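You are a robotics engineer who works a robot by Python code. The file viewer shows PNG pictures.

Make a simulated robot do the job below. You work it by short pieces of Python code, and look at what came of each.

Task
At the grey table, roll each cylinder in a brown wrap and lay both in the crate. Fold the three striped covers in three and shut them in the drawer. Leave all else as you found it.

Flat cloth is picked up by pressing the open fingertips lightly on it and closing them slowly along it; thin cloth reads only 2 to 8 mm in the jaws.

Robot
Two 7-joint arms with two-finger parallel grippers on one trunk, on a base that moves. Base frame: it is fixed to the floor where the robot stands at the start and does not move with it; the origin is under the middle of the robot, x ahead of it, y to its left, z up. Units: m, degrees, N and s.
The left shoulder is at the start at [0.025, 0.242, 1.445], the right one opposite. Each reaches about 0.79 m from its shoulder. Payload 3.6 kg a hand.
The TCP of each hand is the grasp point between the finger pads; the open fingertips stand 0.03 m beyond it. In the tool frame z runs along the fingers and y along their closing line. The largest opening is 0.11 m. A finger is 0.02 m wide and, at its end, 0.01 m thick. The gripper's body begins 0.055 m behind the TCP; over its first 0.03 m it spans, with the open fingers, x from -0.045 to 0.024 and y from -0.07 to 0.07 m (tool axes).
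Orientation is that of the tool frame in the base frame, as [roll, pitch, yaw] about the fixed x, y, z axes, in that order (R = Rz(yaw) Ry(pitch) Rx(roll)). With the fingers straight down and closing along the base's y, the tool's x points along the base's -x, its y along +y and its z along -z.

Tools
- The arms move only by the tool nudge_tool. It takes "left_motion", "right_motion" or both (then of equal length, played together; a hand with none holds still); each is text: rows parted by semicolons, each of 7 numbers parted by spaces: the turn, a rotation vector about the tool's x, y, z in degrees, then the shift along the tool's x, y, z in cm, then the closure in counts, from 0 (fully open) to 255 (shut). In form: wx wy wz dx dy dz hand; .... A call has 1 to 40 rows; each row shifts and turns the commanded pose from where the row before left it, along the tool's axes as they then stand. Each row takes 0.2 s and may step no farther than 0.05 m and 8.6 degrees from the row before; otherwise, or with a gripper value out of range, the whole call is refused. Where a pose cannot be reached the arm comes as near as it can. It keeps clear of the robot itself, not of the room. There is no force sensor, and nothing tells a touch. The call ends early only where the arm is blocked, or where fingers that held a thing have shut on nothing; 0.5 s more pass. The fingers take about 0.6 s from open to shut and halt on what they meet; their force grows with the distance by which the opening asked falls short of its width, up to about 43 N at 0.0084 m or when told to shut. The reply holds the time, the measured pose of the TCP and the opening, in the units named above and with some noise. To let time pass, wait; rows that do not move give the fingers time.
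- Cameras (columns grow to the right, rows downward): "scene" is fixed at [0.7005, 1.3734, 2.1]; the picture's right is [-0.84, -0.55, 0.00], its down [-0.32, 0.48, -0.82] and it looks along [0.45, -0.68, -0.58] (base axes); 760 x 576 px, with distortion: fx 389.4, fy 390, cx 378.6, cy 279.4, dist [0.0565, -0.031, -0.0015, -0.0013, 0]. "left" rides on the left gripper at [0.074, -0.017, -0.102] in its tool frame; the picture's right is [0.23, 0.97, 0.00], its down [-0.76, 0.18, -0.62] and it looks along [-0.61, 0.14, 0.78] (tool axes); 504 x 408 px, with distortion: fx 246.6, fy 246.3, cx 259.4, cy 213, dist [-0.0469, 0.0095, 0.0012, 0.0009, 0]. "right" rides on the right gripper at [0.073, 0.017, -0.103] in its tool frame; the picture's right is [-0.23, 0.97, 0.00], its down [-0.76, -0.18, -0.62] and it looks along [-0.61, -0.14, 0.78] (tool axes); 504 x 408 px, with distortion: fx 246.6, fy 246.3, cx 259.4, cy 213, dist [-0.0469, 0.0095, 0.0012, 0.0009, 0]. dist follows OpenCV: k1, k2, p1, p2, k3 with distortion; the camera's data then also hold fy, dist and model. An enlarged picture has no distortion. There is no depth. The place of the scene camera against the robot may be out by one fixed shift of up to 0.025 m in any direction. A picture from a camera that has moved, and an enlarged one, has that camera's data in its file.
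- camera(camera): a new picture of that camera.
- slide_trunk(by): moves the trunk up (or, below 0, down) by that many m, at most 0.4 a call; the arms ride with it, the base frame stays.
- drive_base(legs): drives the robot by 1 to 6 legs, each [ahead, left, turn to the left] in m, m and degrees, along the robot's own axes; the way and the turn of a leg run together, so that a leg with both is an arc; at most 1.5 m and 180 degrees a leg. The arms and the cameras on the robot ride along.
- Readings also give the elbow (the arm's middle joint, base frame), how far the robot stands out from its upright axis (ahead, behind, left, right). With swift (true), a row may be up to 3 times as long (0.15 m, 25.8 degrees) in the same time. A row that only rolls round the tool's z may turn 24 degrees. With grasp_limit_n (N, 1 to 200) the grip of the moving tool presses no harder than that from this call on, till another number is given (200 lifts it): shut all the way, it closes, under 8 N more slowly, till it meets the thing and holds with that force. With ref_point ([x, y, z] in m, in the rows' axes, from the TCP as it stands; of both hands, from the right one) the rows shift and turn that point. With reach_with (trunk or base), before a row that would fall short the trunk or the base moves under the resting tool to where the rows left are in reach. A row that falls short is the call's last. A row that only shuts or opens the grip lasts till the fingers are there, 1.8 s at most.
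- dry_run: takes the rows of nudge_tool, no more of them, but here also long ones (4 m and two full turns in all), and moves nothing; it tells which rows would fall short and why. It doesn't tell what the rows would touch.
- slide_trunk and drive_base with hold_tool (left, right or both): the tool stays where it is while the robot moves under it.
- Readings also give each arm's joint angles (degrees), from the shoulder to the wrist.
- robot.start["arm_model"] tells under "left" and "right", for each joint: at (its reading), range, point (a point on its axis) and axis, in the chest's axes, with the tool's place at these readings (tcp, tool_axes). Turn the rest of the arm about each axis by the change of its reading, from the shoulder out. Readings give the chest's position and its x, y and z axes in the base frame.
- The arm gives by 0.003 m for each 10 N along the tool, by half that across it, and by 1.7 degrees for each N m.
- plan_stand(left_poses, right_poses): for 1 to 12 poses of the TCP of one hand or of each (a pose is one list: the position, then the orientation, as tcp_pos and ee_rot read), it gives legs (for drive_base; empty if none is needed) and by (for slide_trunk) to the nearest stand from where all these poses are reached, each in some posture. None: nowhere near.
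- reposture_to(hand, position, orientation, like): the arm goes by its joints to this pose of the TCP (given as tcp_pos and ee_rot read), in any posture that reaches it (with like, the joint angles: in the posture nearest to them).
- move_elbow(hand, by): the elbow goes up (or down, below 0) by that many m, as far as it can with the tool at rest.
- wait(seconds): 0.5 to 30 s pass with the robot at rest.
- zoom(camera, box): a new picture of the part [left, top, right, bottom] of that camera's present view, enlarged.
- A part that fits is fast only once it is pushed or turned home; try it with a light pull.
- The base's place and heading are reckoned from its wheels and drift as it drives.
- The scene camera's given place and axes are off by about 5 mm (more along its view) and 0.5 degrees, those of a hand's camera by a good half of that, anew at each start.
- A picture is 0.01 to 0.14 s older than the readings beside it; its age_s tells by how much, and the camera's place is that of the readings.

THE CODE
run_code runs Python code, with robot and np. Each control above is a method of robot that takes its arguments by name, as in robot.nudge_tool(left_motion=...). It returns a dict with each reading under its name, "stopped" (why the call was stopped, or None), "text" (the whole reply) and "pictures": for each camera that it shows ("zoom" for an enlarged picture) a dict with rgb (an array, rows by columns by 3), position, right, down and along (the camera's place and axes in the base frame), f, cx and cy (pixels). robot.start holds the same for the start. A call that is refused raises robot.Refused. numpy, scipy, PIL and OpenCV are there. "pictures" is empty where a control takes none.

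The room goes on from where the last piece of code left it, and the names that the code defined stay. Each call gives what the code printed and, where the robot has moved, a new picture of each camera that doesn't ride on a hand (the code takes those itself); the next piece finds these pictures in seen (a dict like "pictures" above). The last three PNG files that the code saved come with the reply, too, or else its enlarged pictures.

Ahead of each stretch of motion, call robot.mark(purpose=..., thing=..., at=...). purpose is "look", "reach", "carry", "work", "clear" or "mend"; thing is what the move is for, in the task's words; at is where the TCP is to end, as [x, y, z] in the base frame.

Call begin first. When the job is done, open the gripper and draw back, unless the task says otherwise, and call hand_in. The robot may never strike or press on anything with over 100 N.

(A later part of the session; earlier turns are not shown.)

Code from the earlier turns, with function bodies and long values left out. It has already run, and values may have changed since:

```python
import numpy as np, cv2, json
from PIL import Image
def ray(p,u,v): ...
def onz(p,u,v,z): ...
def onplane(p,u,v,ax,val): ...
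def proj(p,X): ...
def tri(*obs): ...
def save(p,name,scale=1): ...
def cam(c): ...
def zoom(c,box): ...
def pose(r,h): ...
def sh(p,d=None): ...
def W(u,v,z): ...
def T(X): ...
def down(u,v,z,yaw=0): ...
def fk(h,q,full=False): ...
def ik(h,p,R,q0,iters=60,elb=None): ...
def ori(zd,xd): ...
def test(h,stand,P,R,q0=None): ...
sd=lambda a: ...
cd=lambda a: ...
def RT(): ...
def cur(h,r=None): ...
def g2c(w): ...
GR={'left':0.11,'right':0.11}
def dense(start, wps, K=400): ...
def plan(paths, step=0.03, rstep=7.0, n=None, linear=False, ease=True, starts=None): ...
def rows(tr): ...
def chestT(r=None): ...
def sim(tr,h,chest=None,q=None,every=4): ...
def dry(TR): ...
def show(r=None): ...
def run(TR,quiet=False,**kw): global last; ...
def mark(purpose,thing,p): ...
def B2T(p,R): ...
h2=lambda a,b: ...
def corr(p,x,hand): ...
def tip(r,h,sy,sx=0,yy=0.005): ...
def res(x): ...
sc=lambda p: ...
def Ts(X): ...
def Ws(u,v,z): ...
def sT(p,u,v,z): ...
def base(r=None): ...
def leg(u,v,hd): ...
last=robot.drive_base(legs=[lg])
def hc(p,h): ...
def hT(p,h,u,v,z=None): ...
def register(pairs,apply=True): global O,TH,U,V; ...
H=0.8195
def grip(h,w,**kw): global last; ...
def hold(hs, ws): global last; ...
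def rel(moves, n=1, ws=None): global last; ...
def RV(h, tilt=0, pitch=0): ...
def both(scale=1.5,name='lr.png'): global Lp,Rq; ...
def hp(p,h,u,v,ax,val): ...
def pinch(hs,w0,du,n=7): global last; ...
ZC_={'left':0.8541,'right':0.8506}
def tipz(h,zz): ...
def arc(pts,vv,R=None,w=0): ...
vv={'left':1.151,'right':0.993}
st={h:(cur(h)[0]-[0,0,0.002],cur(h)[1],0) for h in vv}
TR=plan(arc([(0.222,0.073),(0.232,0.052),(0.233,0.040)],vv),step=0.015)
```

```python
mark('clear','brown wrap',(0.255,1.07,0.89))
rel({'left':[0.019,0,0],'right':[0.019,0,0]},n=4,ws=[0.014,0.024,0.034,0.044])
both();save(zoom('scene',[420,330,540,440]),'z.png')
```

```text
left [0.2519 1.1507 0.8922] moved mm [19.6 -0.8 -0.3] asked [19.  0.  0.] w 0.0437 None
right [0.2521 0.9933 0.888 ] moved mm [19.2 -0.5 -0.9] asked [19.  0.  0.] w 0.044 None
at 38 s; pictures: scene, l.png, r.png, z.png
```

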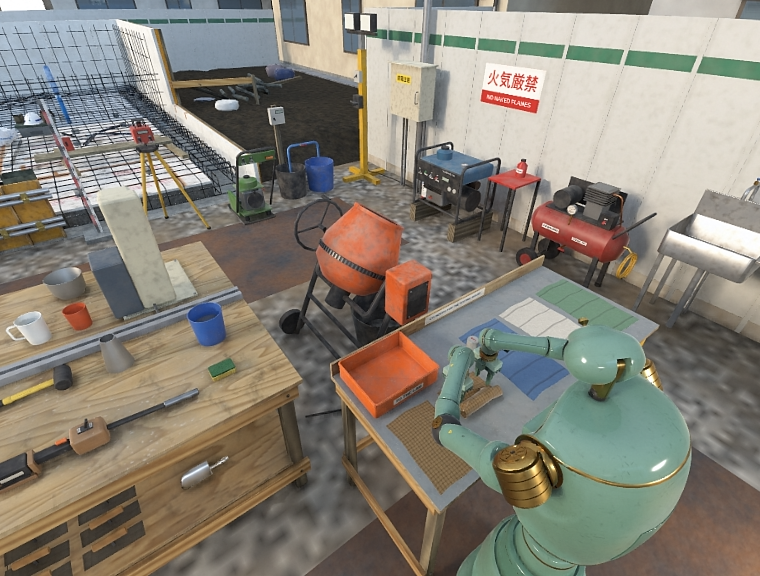

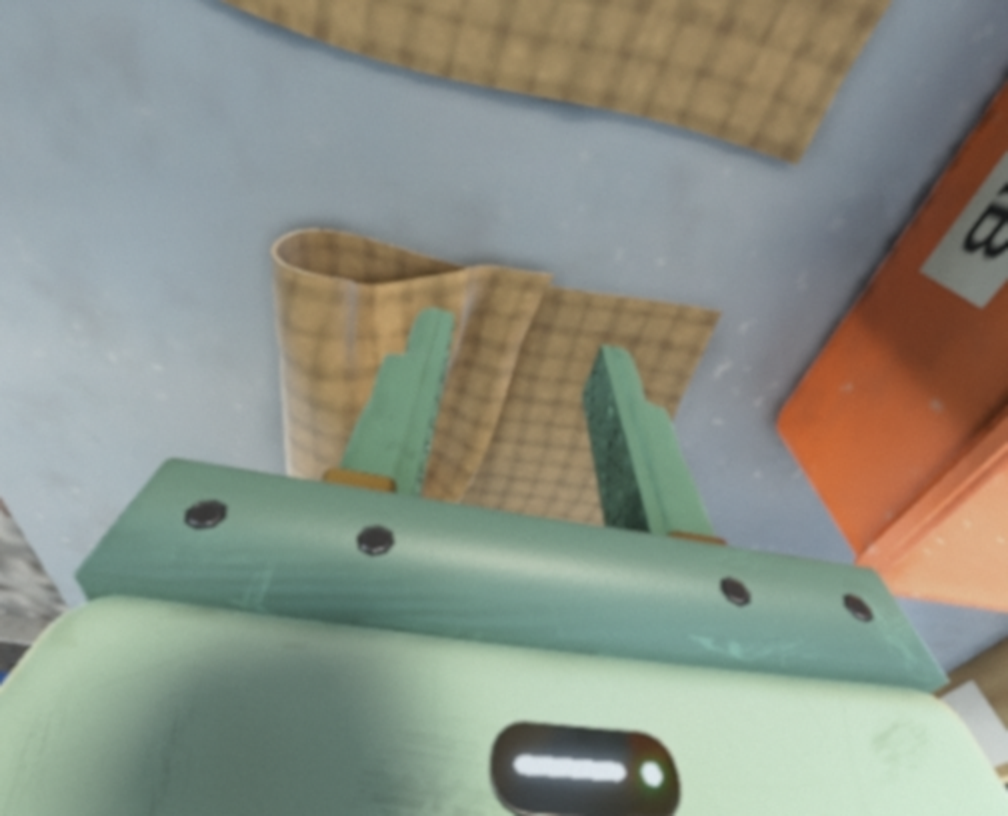

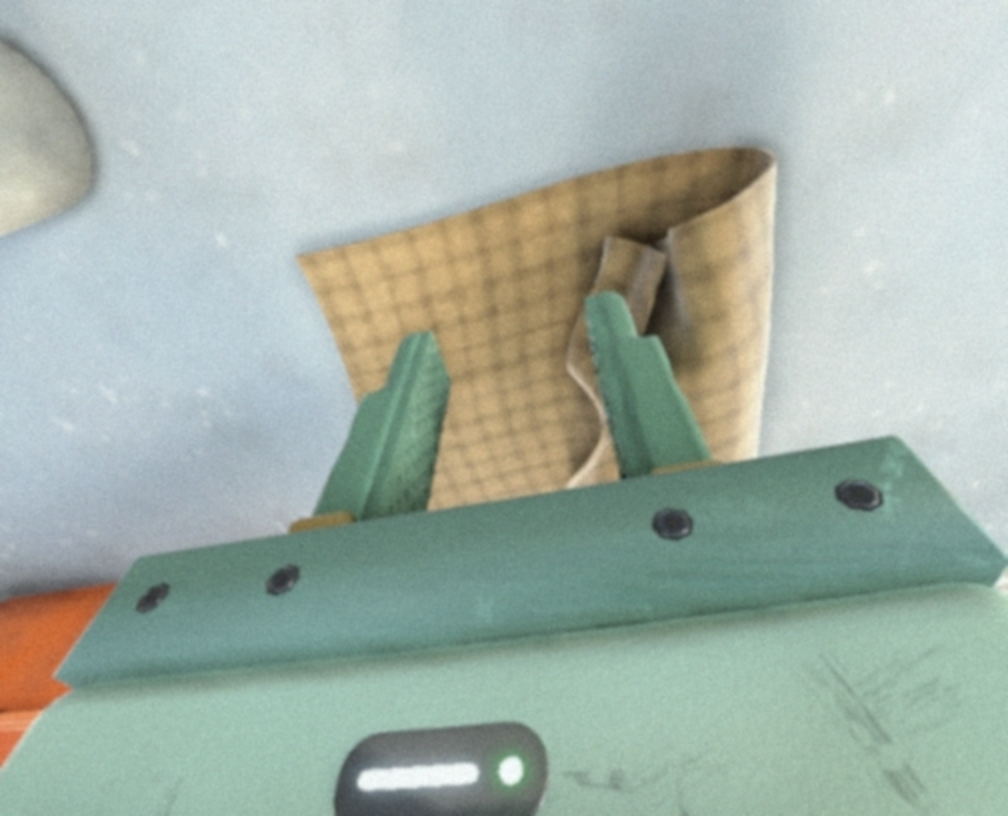

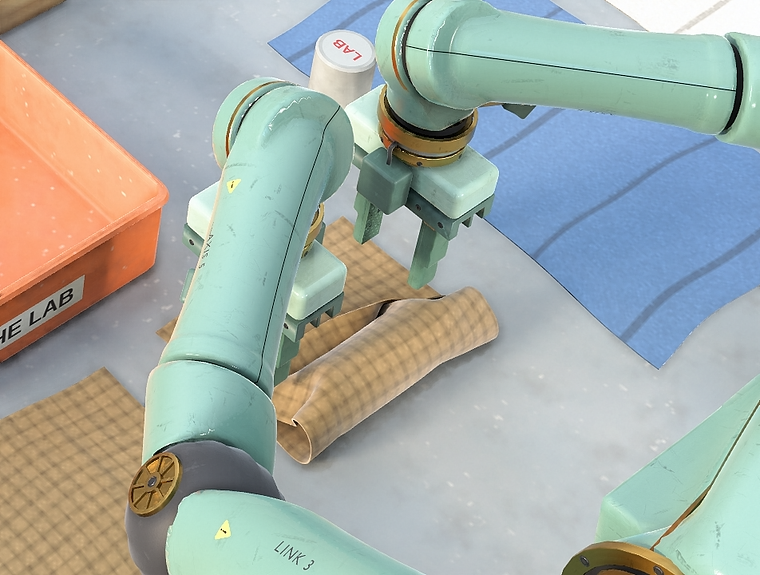

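```python
pl,_=cur('left');pr,_=cur('right')
TR=plan({'left':[(pl+[0.006,0.01,0.03],RV('left',4),0.044),([0.265,1.27,0.95],RV('left',28),0.044)],
         'right':[(pr+[0.008,0.0,0.035],RV('right',0),0.044),([0.19,1.066,tipz('right',0.085)],RV('right',0),0.0)]},step=0.025)
dry(TR)
mark('reach','first cylinder',(0.18,1.066,0.905))
run(TR);both();save(zoom('scene',[440,350,520,430]),'z.png')
```

```text
DRY every row is in reach
left err mm [-0.7  0.7  0.1] deg [-0.3 -0.3  0.1]
right err mm [-0.2  0.8  0.2] deg [-0.4  0.  -0.2]
left [0.2643 1.2707 0.9501] z [ 0.005 -0.474 -0.88 ] x [-0.     0.88  -0.474] w 0.0437 q [44.6, 21.2, -36.1, 93.6, 99.3, -114.2, -7.7] elb [0.039 1.521 1.027]
right [0.1898 1.0668 0.9338] z [-0.    -0.007 -1.   ] x [-0.003 -1.     0.007] w 0.0 q [61.5, 29.2, -70.0, 106.4, 104.9, -123.8, 21.5] elb [0.059 0.812 1.091]
t 40.9 stopped None ["left joints allow a turn about the tool's z of: [170.0, -180.0]", "right joints allow a turn about the tool's z of: [150.0, -210.0]"] chest [-0.193  1.188  1.245]
at 41 s; pictures: scene, l.png, r.png, z.png
```

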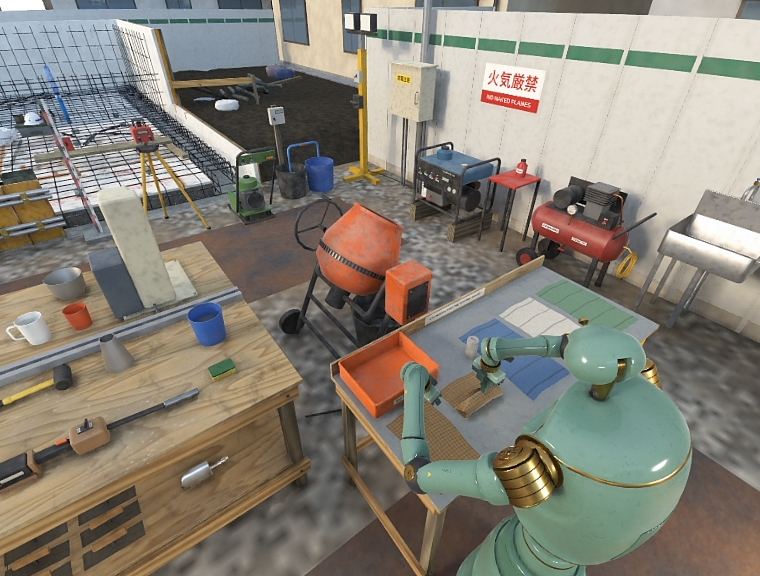

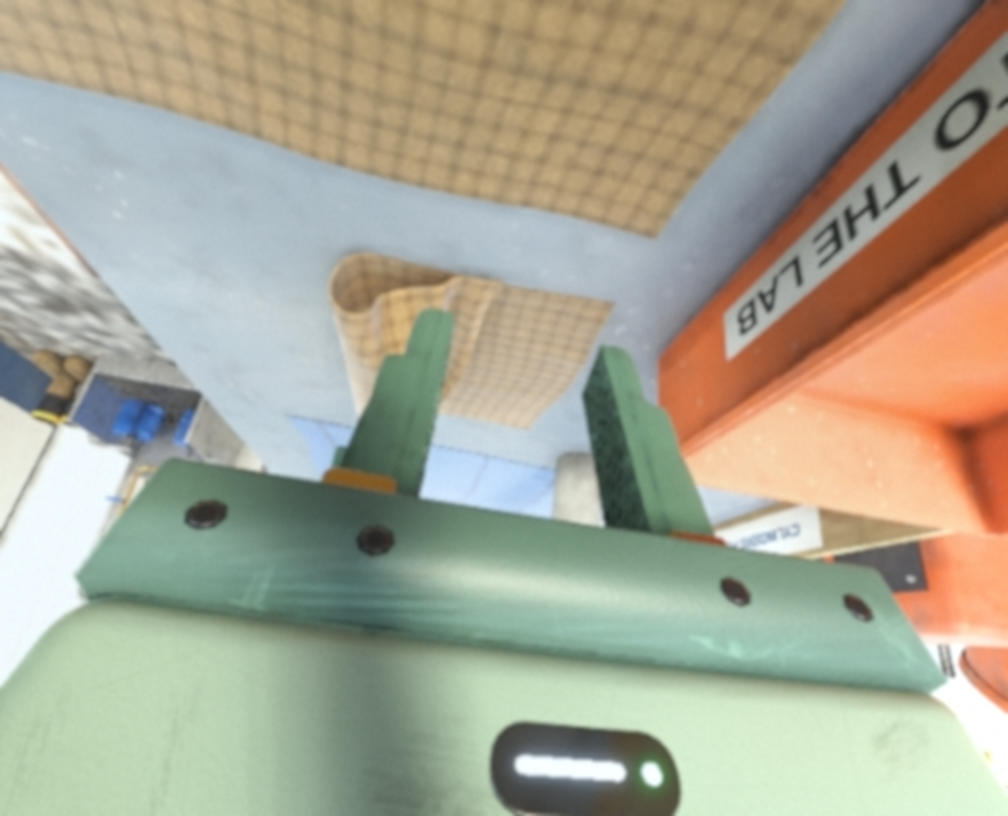

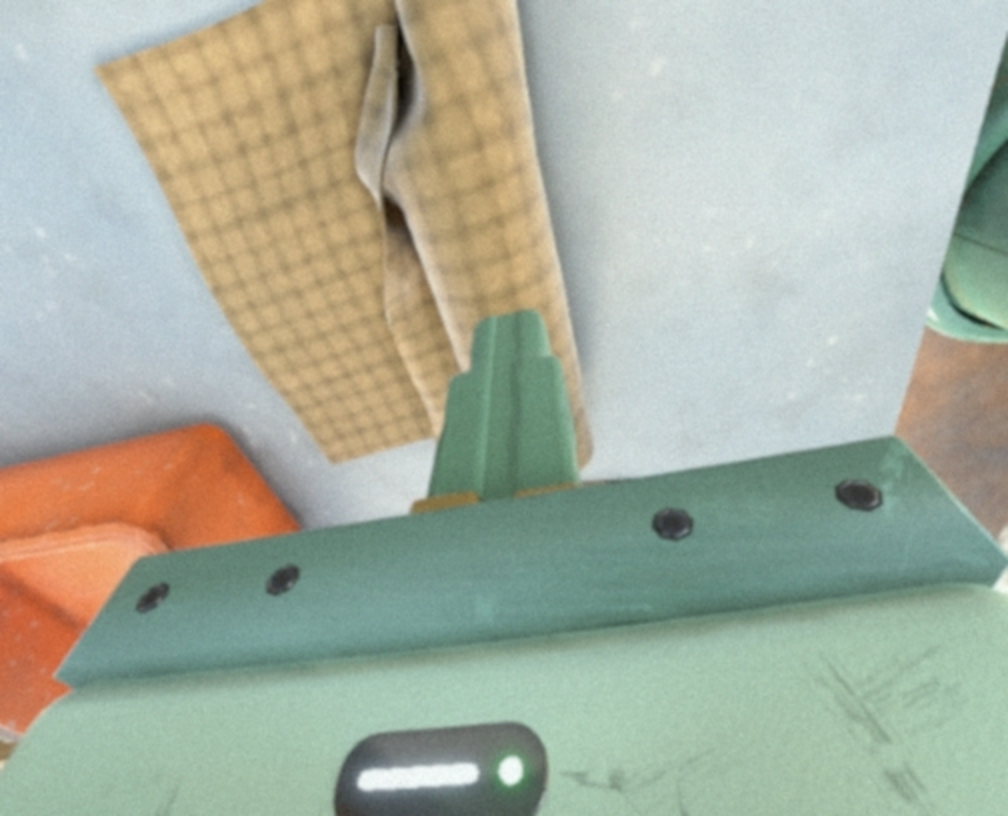

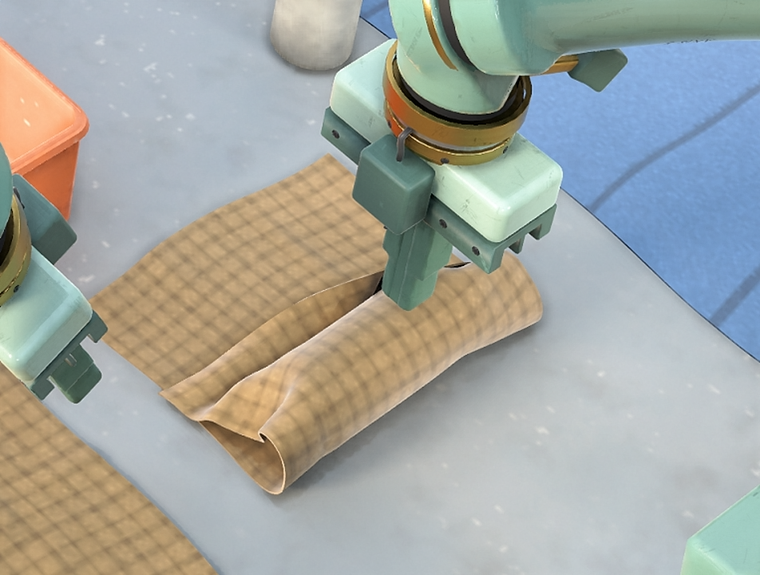

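```python
def tang(p,h,a,b,zc):
    # two silhouette pixels (2x picture) of a roll along v -> centre u and radius for centre height zc
    o1,d1=ray(hc(p,h),*h2(*a));o2,d2=ray(hc(p,h),*h2(*b));o=T(o1);d1=RT().T@d1;d2=RT().T@d2
    a1=np.arctan2(d1[0],-d1[2]);a2=np.arctan2(d2[0],-d2[2]);am=(a1+a2)/2;D=(o[2]-zc)/np.cos(am)
    return o[0]+D*np.sin(am),D*np.sin(abs(a1-a2)/2),[(o+d*(zc-o[2])/d[2])[1] for d in(d1,d2)]
print(tang(Rq,'r',(545,200),(412,225),H+0.03),tang(Rq,'r',(568,295),(440,300),H+0.03))
print('edge',hT(Rq,'r',*h2(386,300),H+0.012),hT(Rq,'r',*h2(356,160),H+0.015),'far',hT(Rq,'r',*h2(97,70),H+.002),hT(Rq,'r',*h2(332,462),H+.002),hT(Rq,'r',*h2(210,290),H+.002))
```

```text
(np.float64(0.19880005091394098), np.float64(0.024281012969176254), [np.float64(1.043423747156507), np.float64(1.0404210403581091)]) (np.float64(0.1977284015188736), np.float64(0.024883614762565627), [np.float64(1.0809919985688348), np.float64(1.0710104263510458)])
edge [0.2517 1.0723 0.8315] [0.2399 1.0164 0.8345] far [0.3242 0.9655 0.8215] [0.3271 1.1636 0.8215] [0.3337 1.0511 0.8215]
at 41 s; pictures: none, as the robot has not moved
```

```python
def stroke(h,uc,v,zc,Ro,t1=40,t2=35,a=0.008,press=0.0018,Rr=0.0268):
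    P=[];Re=Ro-press
    for th in np.linspace(-t1,0,4):
        c=uc+Rr*np.radians(th+t1);P.append((c+Re*sd(th)-a,zc+Re*cd(th)))
    c0=c+2*a*Rr/Ro
    for th in np.linspace(0,t2,4):
        c=c0+Rr*np.radians(th);P.append((c+Re*sd(th)+a,zc+Re*cd(th)))
    return [np.array([p[0],v,tipz(h,p[1])]) for p in P],c
def runseq(h,legs,R,w,**kw):
    # legs: list of (points, step, ease); one continuous call
    tr=None;st=(*cur(h),GR[h])
    for ptsl,step,ease in legs:
        t=plan({h:[(p,R,w) if np.ndim(p[0])==0 else p for p in ptsl]},step=step,ease=ease,starts={h:st})[h]
        tr=t if tr is None else tr+t[1:];st=t[-1]
    return {h:tr}
P,ce=stroke('right',0.198,1.066,0.027,0.028)
print(np.array(P),ce)
R=RV('right')
TR=runseq('right',[([P[0]+[-0.008,0,0.012],P[0]],0.015,False),(P[1:],0.009,False)],R,0)
print(len(TR['right']))
mark('work','first cylinder in its wrap',P[-1])
run(TR);both();save(zoom('scene',[440,350,520,430]),'z.png')
```

```text
[[0.1732 1.066  0.8957]
 [0.1845 1.066  0.899 ]
 [0.1964 1.066  0.9011]
 [0.2087 1.066  0.9018]
 [0.24   1.066  0.9018]
 [0.2508 1.066  0.9013]
 [0.2613 1.066  0.8997]
 [0.2714 1.066  0.8971]] 0.24839540367937174
17
right err mm [0.7 0.6 0. ] deg [ 0.3  0.2 -0.2]
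left [0.2644 1.2704 0.95  ] z [ 0.005 -0.474 -0.88 ] x [-0.     0.88  -0.474] w 0.0437 q [44.7, 21.2, -36.1, 93.6, 99.3, -114.2, -7.6] elb [0.039 1.521 1.027]
right [0.2722 1.0666 0.8971] z [-0.003  0.005 -1.   ] x [-0.003 -1.    -0.005] w 0.0 q [60.4, 20.2, -64.7, 81.6, 95.0, -116.5, 0.2] elb [0.072 0.857 1.079]
t 44.4 stopped None ["right joints allow a turn about the tool's z of: [170.0, -170.0]"] chest [-0.193  1.188  1.245]
at 44 s; pictures: scene, l.png, r.png, z.png
```

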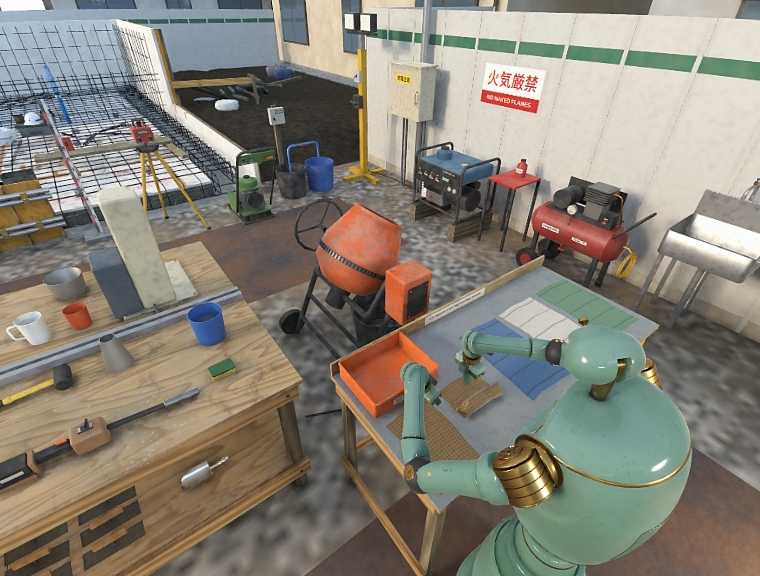

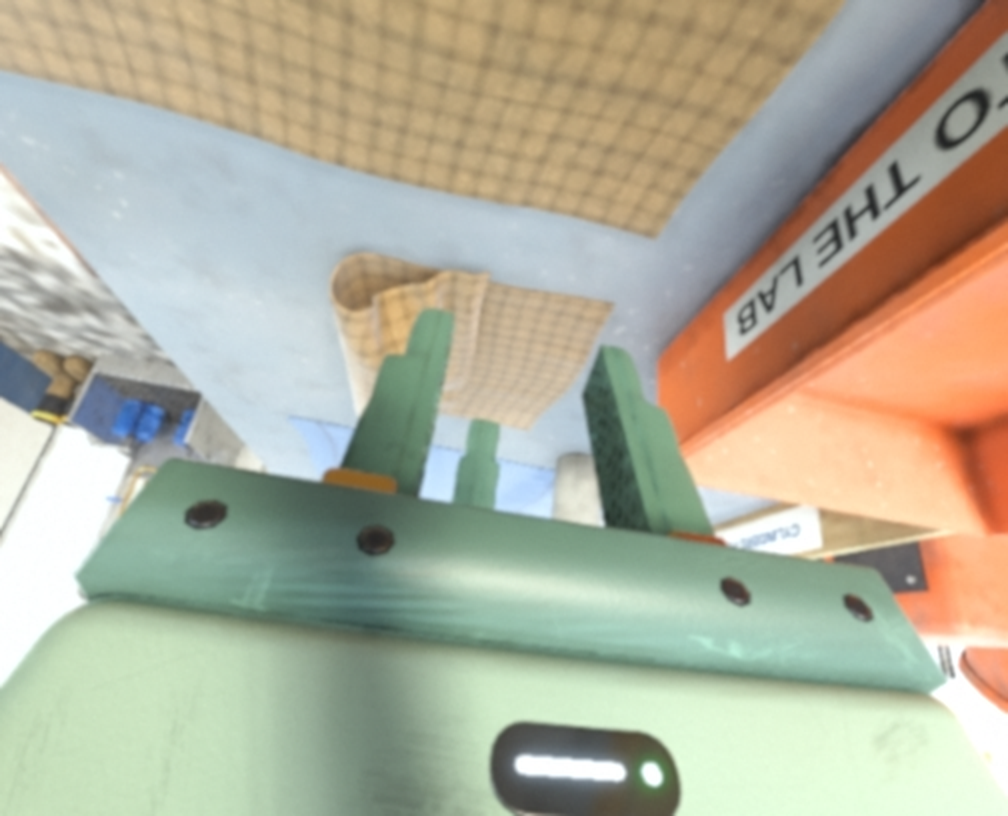

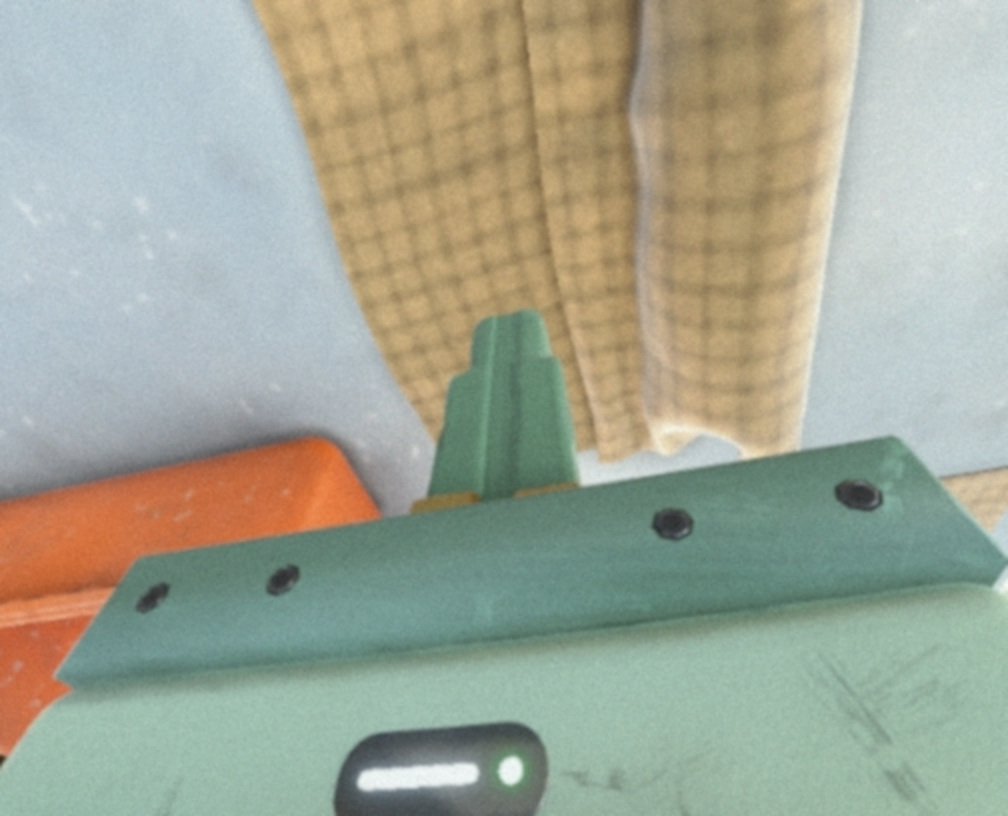

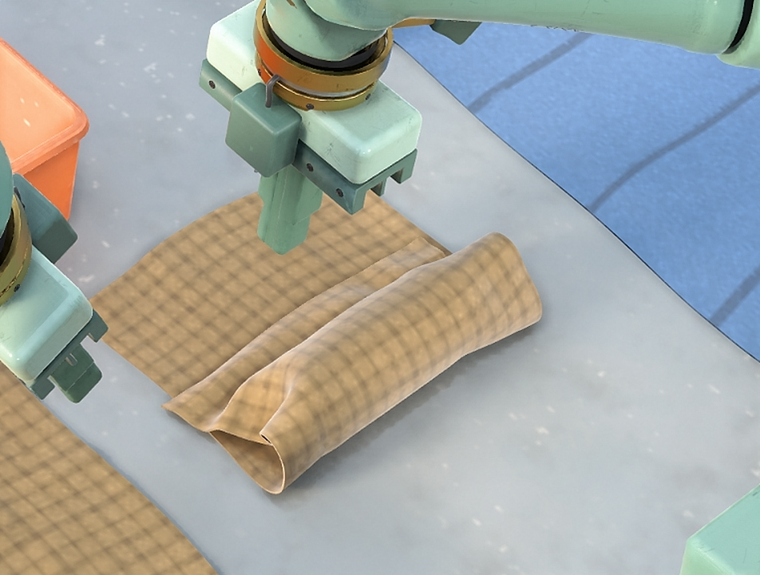

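```python
for zc in(0.024,0.028,0.032):print(zc,tang(Rq,'r',(828,230),(640,230),H+zc))
Zs=zoom('scene',[455,375,510,425])
im=np.asarray(Zs['rgb']).copy()
for v_ in(1.02,1.066,1.115):
    P_=proj(sc(Zs),[Ws(0.198+0.027*np.cos(t),v_,H+0.027+0.027*np.sin(t)) for t in np.linspace(0,6.283,50)]);cv2.polylines(im,[P_.round().astype(np.int32)],True,(255,0,0),1)
p,_=cur('right')
for du in(-0.01,0.01):
  for dv in(-0.01,0.01):
    q=proj(sc(Zs),Ws(p[0]+du,p[1]+dv,p[2]-0.03))[0];cv2.circle(im,tuple(q.round().astype(int)),3,(0,0,255),-1)
Image.fromarray(im).save('z.png')
save(zoom('left',[150,100,310,230]),'l.png',2)
```

```text
0.024 (np.float64(0.20157984931754336), np.float64(0.02705422522384953), [np.float64(1.0651196138544095), np.float64(1.0519145382816408)])
0.028 (np.float64(0.2029584744872084), np.float64(0.026362430316471716), [np.float64(1.0633677632084213), np.float64(1.0505003503836041)])
0.032 (np.float64(0.20433709965687347), np.float64(0.025670635409093895), [np.float64(1.0616159125624332), np.float64(1.0490861624855674)])
at 44 s; pictures: z.png, l.png
```

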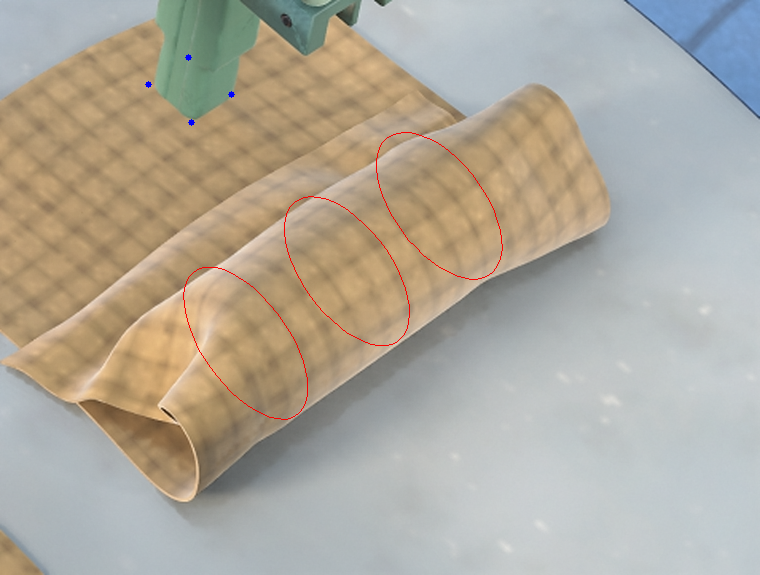

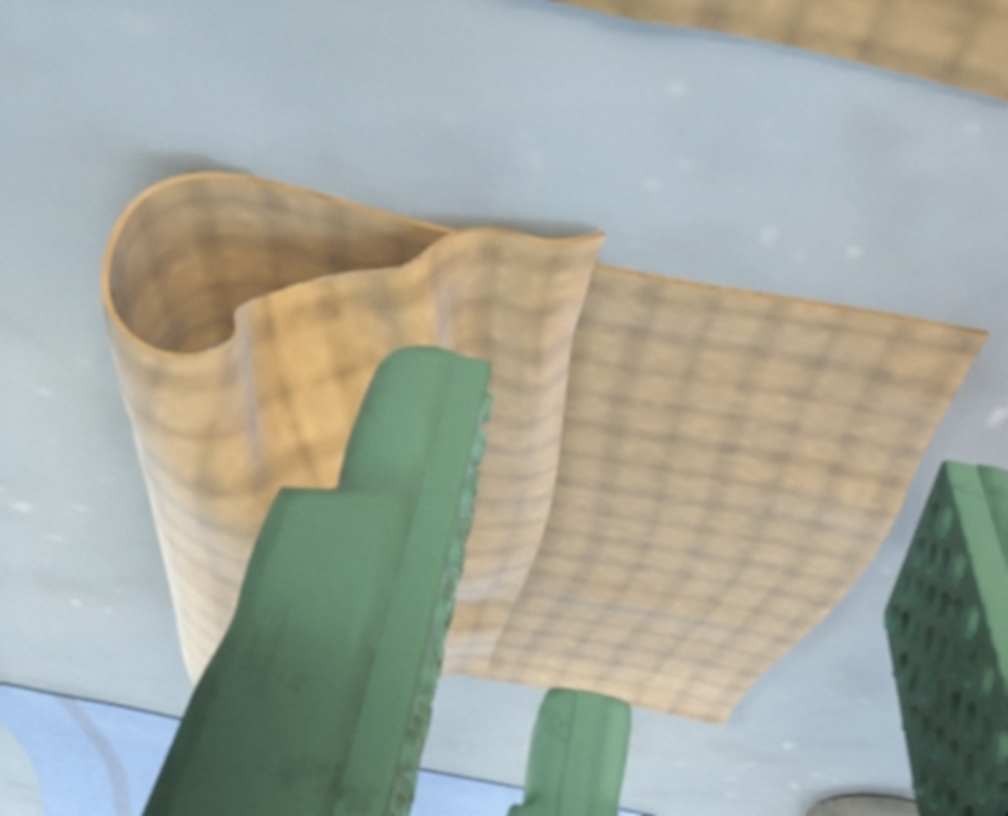

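```python
pr,_=cur('right')
TR=plan({'right':[(pr+[-0.015,0,0.018],R,0),([0.205,1.066,0.915],R,0),([0.193,1.066,0.8985],R,0)]},step=0.018)
mark('mend','first cylinder in its wrap',(0.193,1.066,0.899))
run(TR);both();save(zoom('scene',[450,365,515,425]),'z.png')
```

```text
right err mm [-0.5 -0.7  1.2] deg [ 0.1 -0.4  0.3]
left [0.2642 1.2706 0.9501] z [ 0.005 -0.474 -0.88 ] x [-0.     0.88  -0.474] w 0.0437 q [44.8, 21.2, -36.1, 93.7, 99.5, -114.3, -7.4] elb [0.04  1.521 1.026]
right [0.1925 1.0653 0.8997] z [ 0.007  0.002 -1.   ] x [ 0.005 -1.    -0.002] w 0.0 q [56.4, 28.6, -68.7, 103.5, 97.4, -119.9, 15.3] elb [0.046 0.815 1.069]
t 46.5 stopped None ["right joints allow a turn about the tool's z of: [160.0, -190.0]"] chest [-0.193  1.188  1.244]
at 46 s; pictures: scene, l.png, r.png, z.png
```

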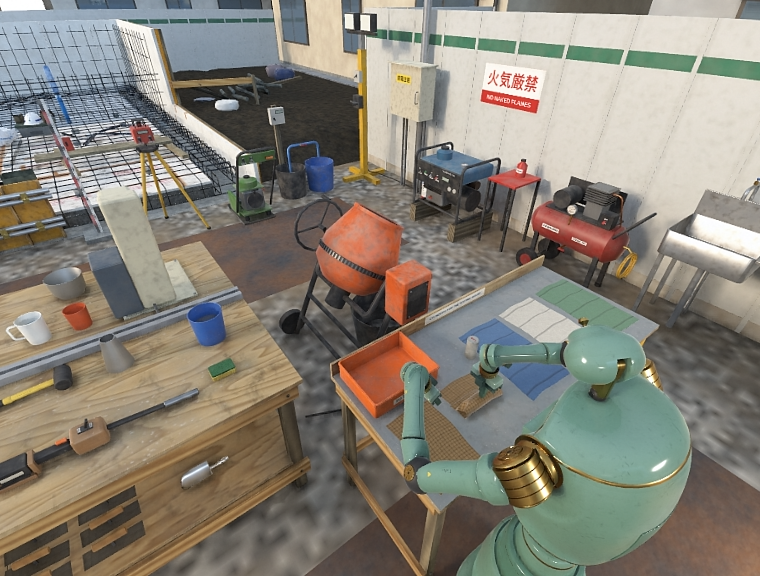

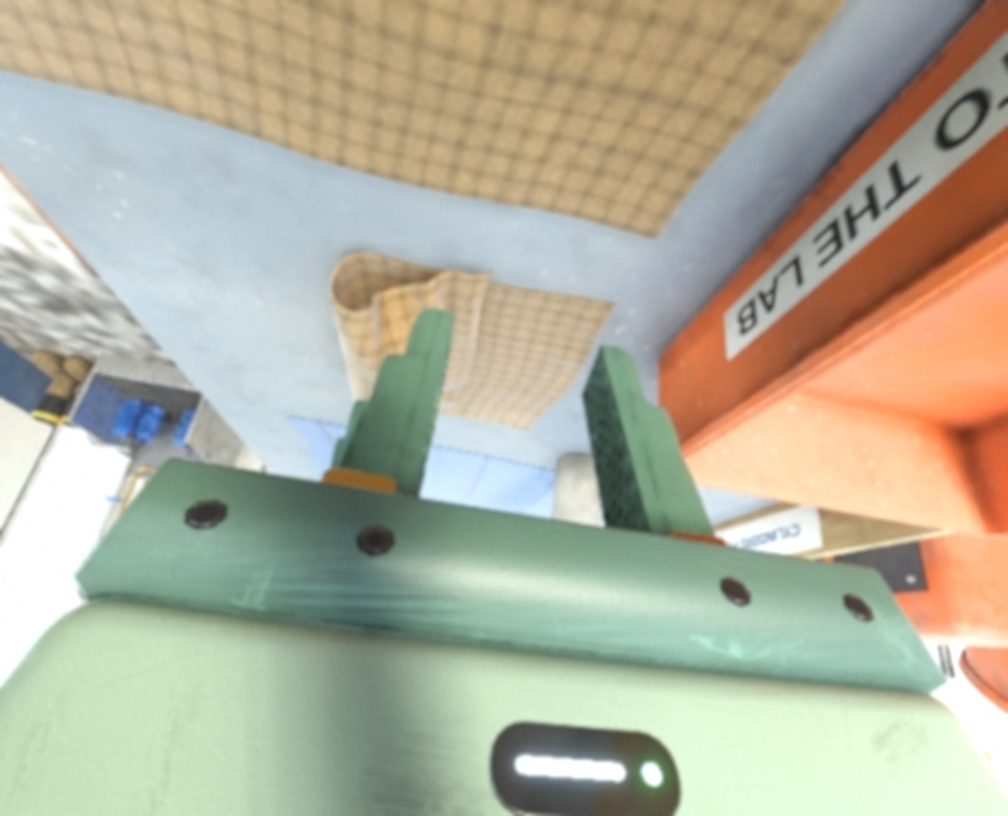

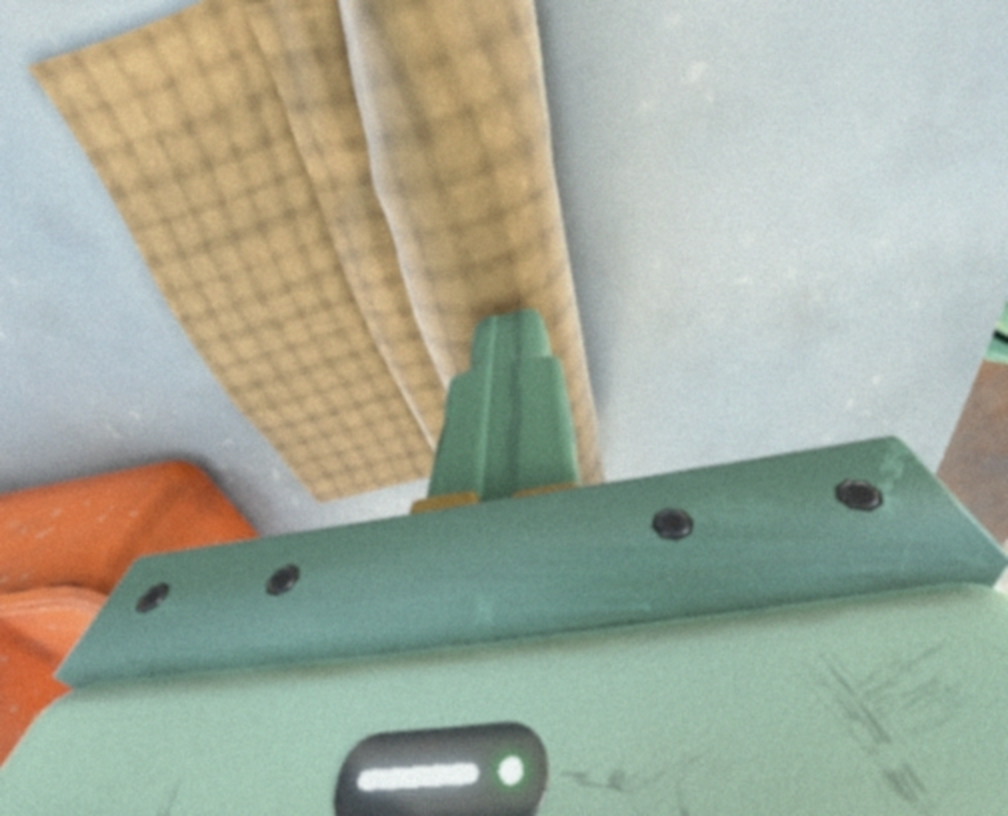

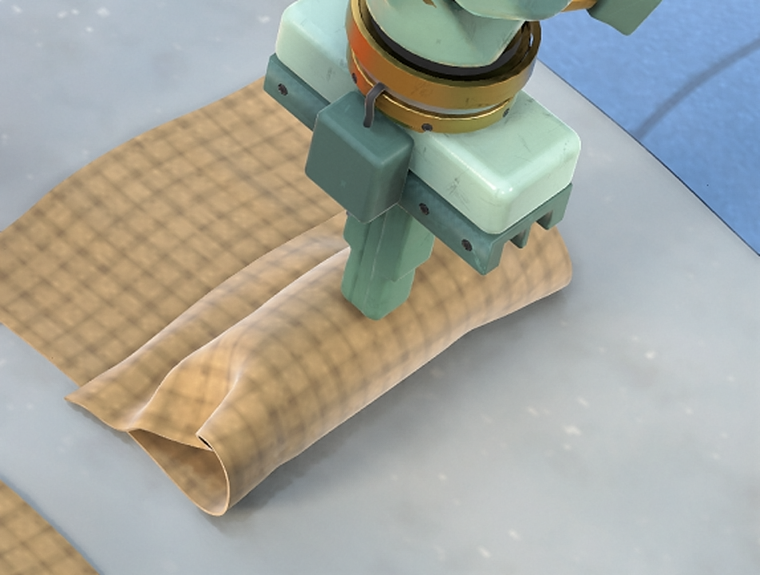

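```python
mark('work','first cylinder in its wrap',(0.24,1.066,0.897))
st={'right':(np.array([0.193,1.066,0.8985]),cur('right')[1],0)}
TR=plan({'right':[([0.199,1.066,0.8972],R,0),([0.233,1.066,0.8972],R,0)]},step=0.007,starts=st,ease=False)
run(TR);both();save(zoom('scene',[450,365,515,425]),'z.png')
```

```text
right err mm [-0.5 -1.1  1. ] deg [ 0.   0.4 -0.1]
left [0.2641 1.2704 0.9501] z [ 0.005 -0.474 -0.88 ] x [-0.     0.88  -0.474] w 0.0437 q [44.8, 21.2, -36.1, 93.7, 99.5, -114.3, -7.4] elb [0.04  1.521 1.026]
right [0.2325 1.0649 0.8982] z [-0.007  0.    -1.   ] x [-0.002 -1.    -0.   ] w 0.0 q [58.7, 24.7, -66.9, 92.9, 97.4, -118.8, 8.4] elb [0.06  0.834 1.074]
t 48.0 stopped None ["right joints allow a turn about the tool's z of: [160.0, -180.0]"] chest [-0.193  1.188  1.244]
at 48 s; pictures: scene, l.png, r.png, z.png
```

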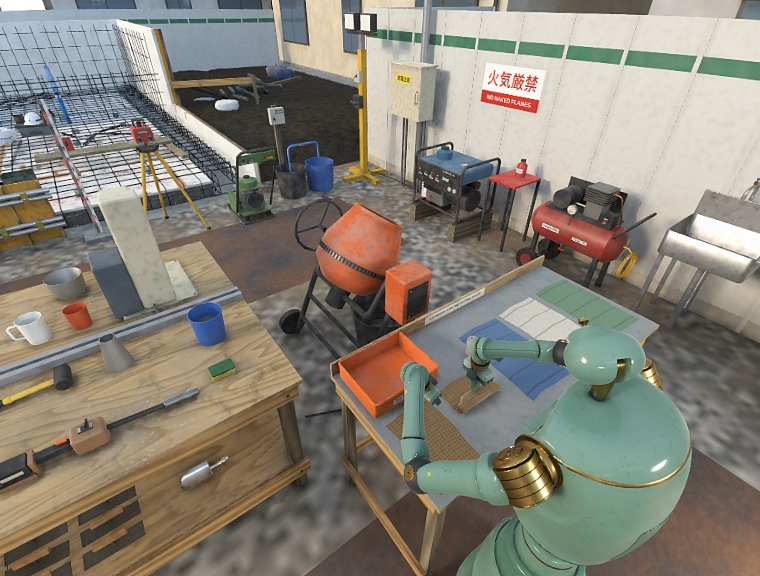

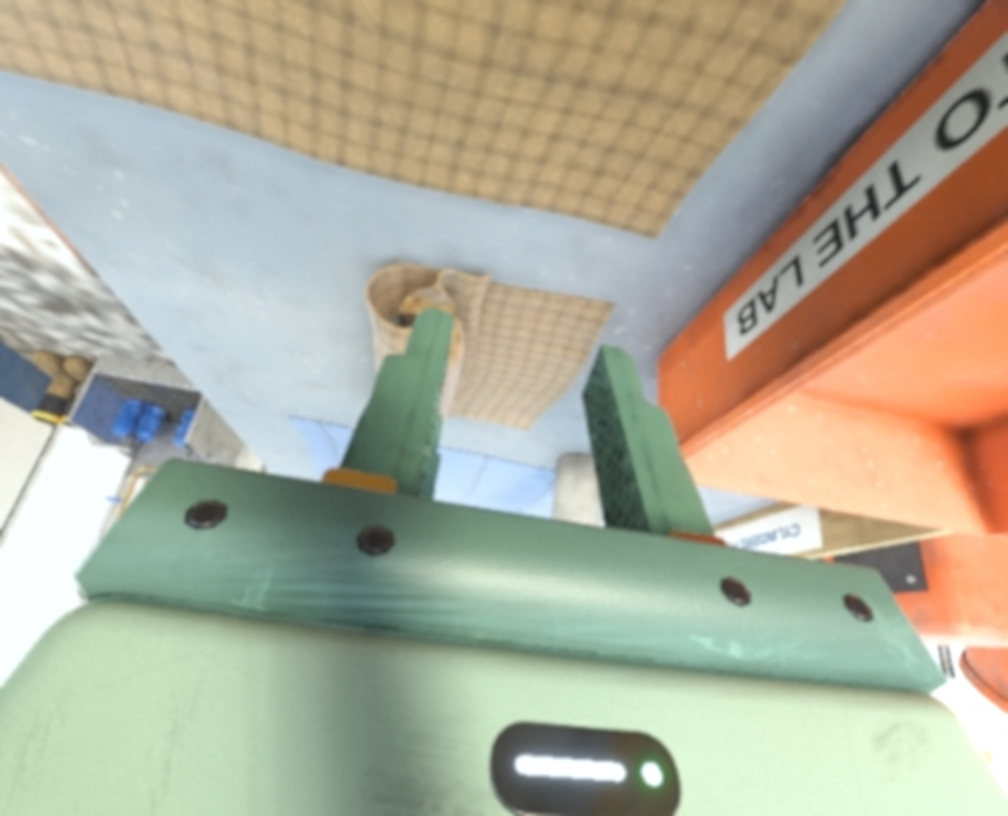

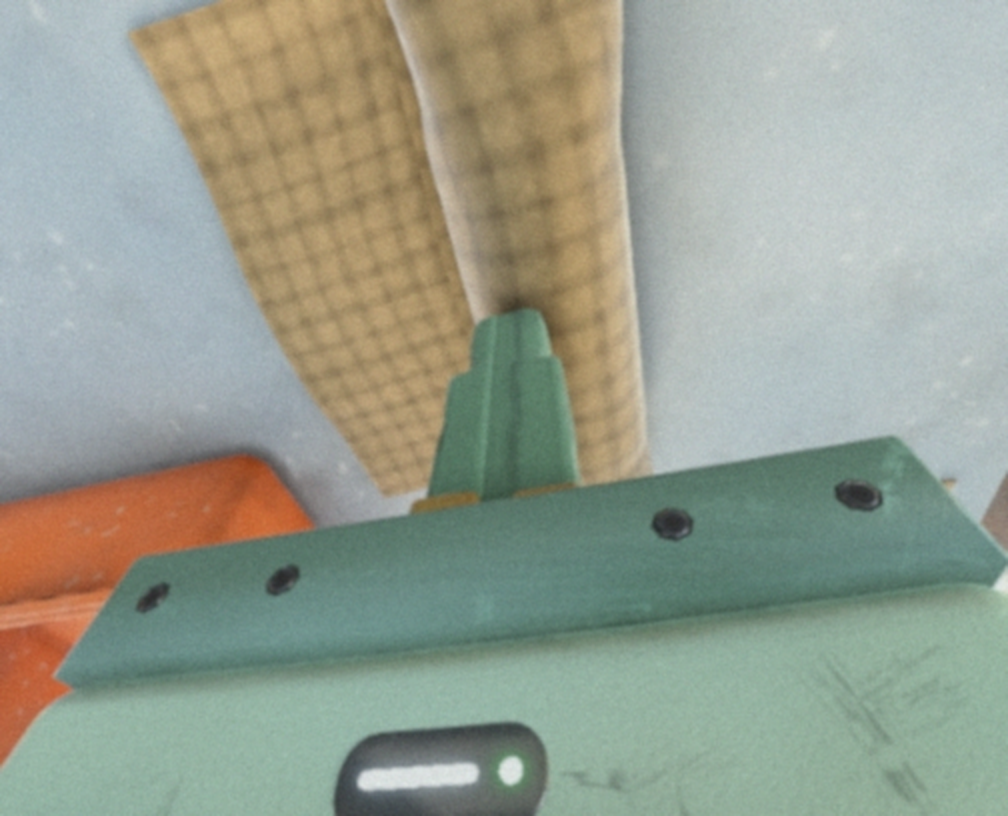

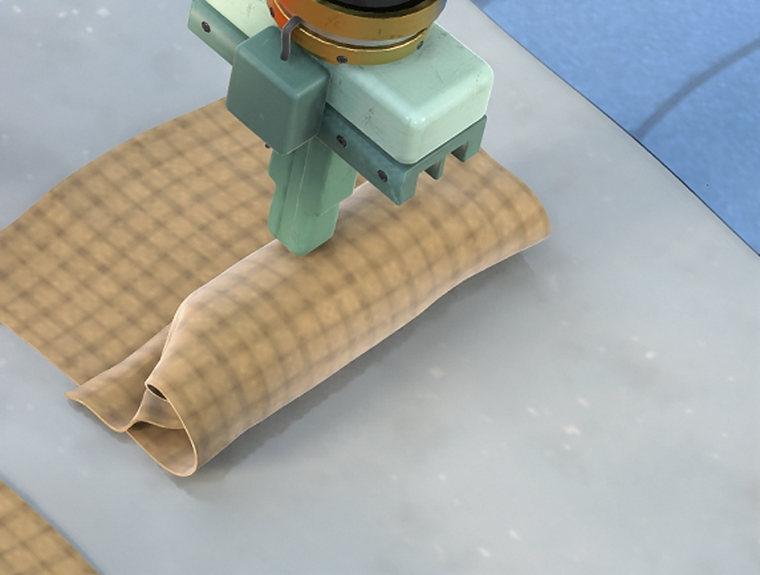

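```python
print(tang(Rq,'r',(627,200),(447,215),H+0.027))
c0=0.219;pts_=[]
for th in(20,30,40):
    c=c0+0.0268*np.radians(th-11);pts_.append(([c+0.027*sd(th)+0.008,1.066,0.8975-0.028*(1-cd(th))],R,0))
print([p[0] for p in pts_])
st={'right':(np.array([0.233,1.066,0.8972]),cur('right')[1],0)}
TR=plan({'right':pts_},step=0.007,starts=st,ease=False)
run(TR);both();save(zoom('scene',[450,365,515,425]),'z.png')
```

```text
(np.float64(0.2192784823463588), np.float64(0.026247725824416108), [np.float64(1.0396742285721179), np.float64(1.031320819886187)])
[[np.float64(0.2404442780256034), 1.066, np.float64(0.8958113933820054)], [np.float64(0.24938721655115514), 1.066, np.float64(0.8937487113059642)], [np.float64(0.2579199644080365), 1.066, np.float64(0.8909492444073314)]]
right err mm [ 0.1 -0.8  0.5] deg [ 0.1 -0.2 -0.1]
left [0.2642 1.2703 0.9501] z [ 0.005 -0.474 -0.88 ] x [-0.     0.88  -0.474] w 0.0437 q [44.8, 21.3, -36.1, 93.7, 99.5, -114.3, -7.4] elb [0.04  1.521 1.026]
right [0.258  1.0652 0.8914] z [ 0.003  0.002 -1.   ] x [-0.002 -1.    -0.002] w 0.0 q [59.2, 22.0, -65.6, 85.7, 94.5, -116.4, 2.4] elb [0.066 0.848 1.074]
t 49.2 stopped None ["right joints allow a turn about the tool's z of: [170.0, -170.0]"] chest [-0.193  1.188  1.244]
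at 49 s; pictures: scene, l.png, r.png, z.png
```

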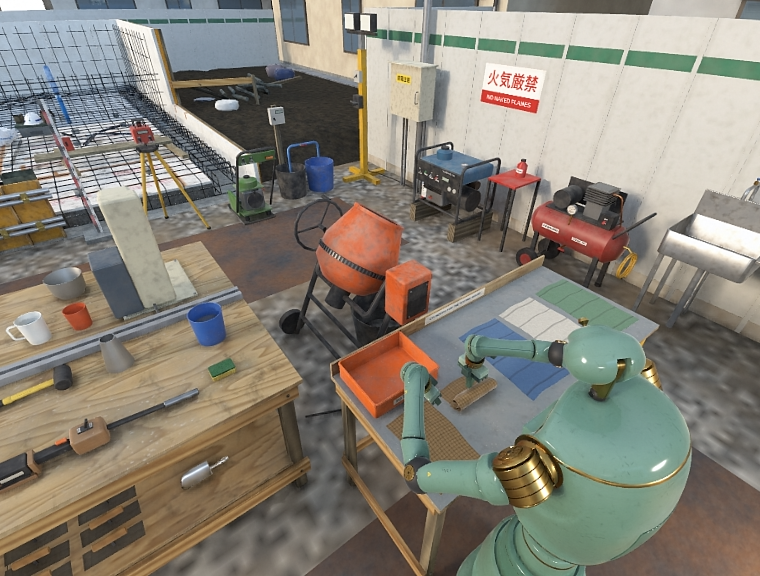

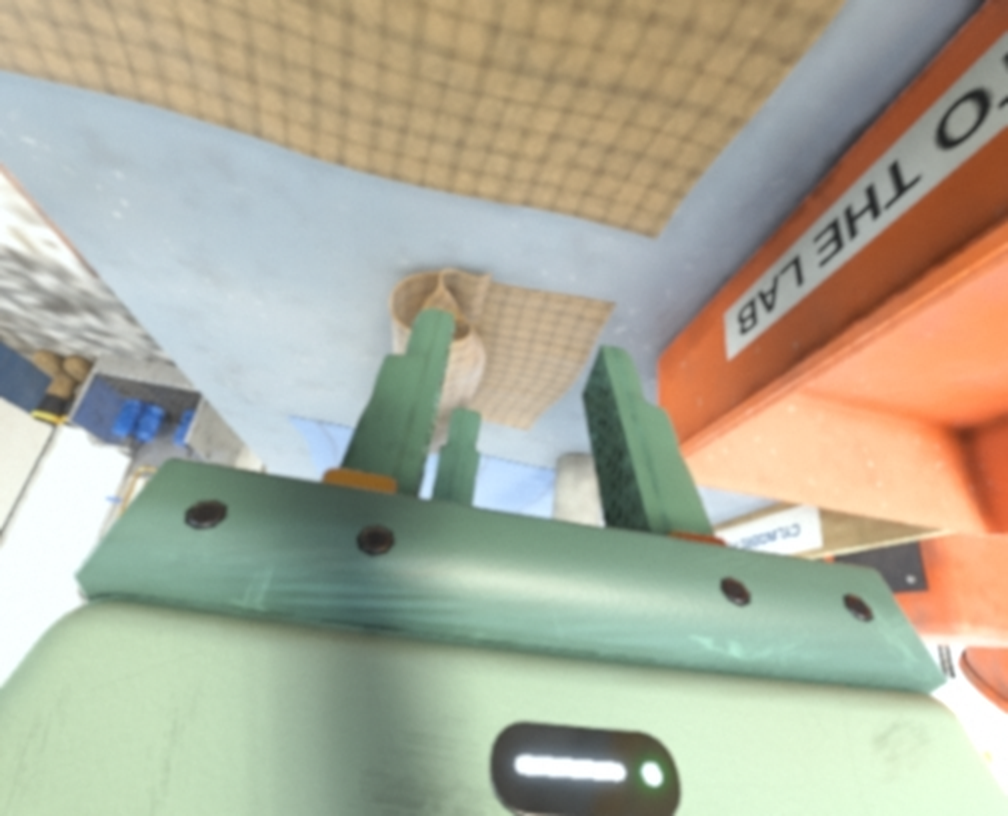

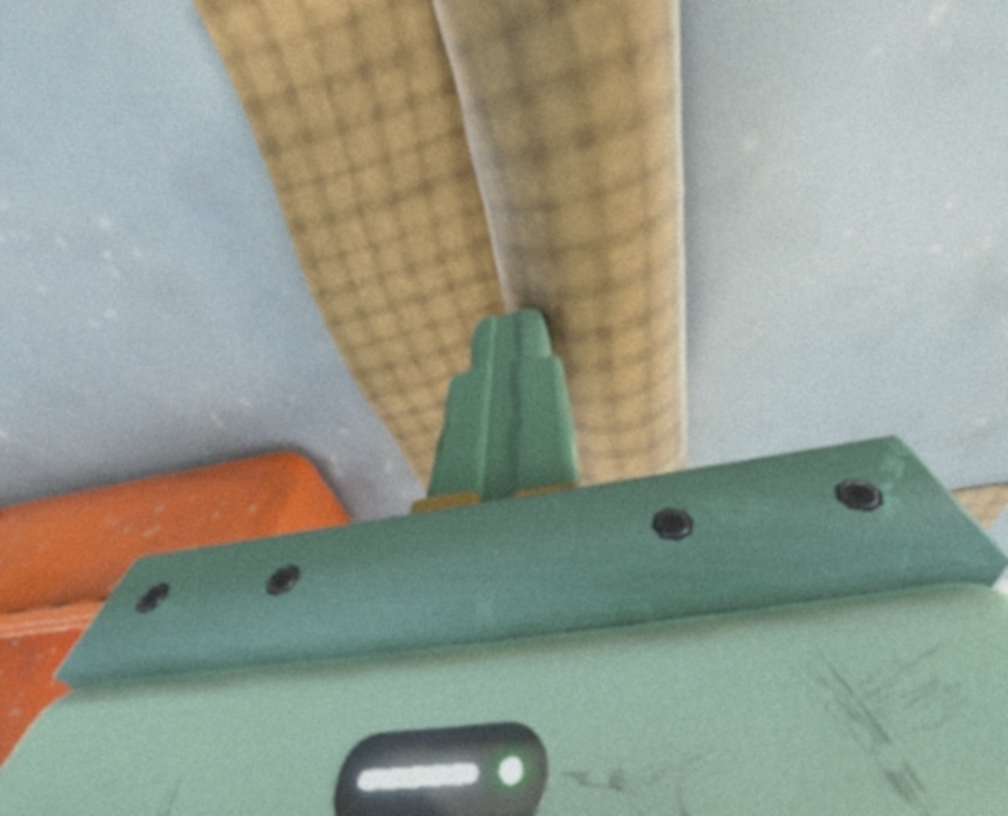

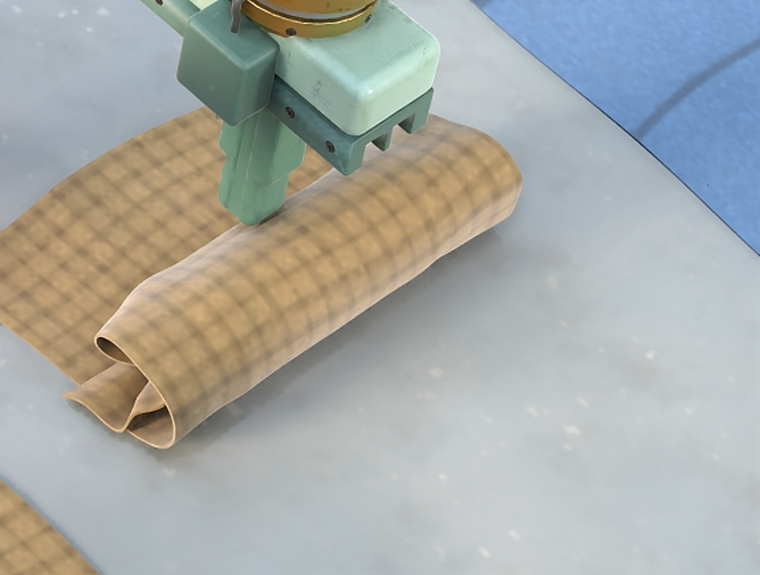

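```python
print(tang(Rq,'r',(684,200),(485,215),H+0.028))
pr,_=cur('right')
TR=plan({'right':[(pr+[0.001,0,0.012],R,0),([0.236,1.066,0.913],R,0),([0.208,1.066,0.909],R,0)]},step=0.018)
run(TR);both();save(zoom('scene',[450,365,515,425]),'z.png')
```

```text
(np.float64(0.2322015568326464), np.float64(0.02726674981106704), [np.float64(1.0411874259493035), np.float64(1.0324076277650498)])
right err mm [-0.   0.1 -1.1] deg [-0.3  0.  -0.1]
left [0.2642 1.2705 0.9501] z [ 0.005 -0.474 -0.88 ] x [-0.     0.88  -0.474] w 0.0437 q [44.7, 21.2, -36.1, 93.6, 99.4, -114.3, -7.6] elb [0.04  1.521 1.027]
right [0.208  1.0661 0.9079] z [-0.    -0.005 -1.   ] x [-0.002 -1.     0.005] w 0.0 q [58.2, 27.1, -68.0, 100.1, 99.2, -121.3, 14.6] elb [0.054 0.822 1.075]
t 50.9 stopped None ["right joints allow a turn about the tool's z of: [160.0, -190.0]"] chest [-0.193  1.188  1.245]
at 51 s; pictures: scene, l.png, r.png, z.png
```

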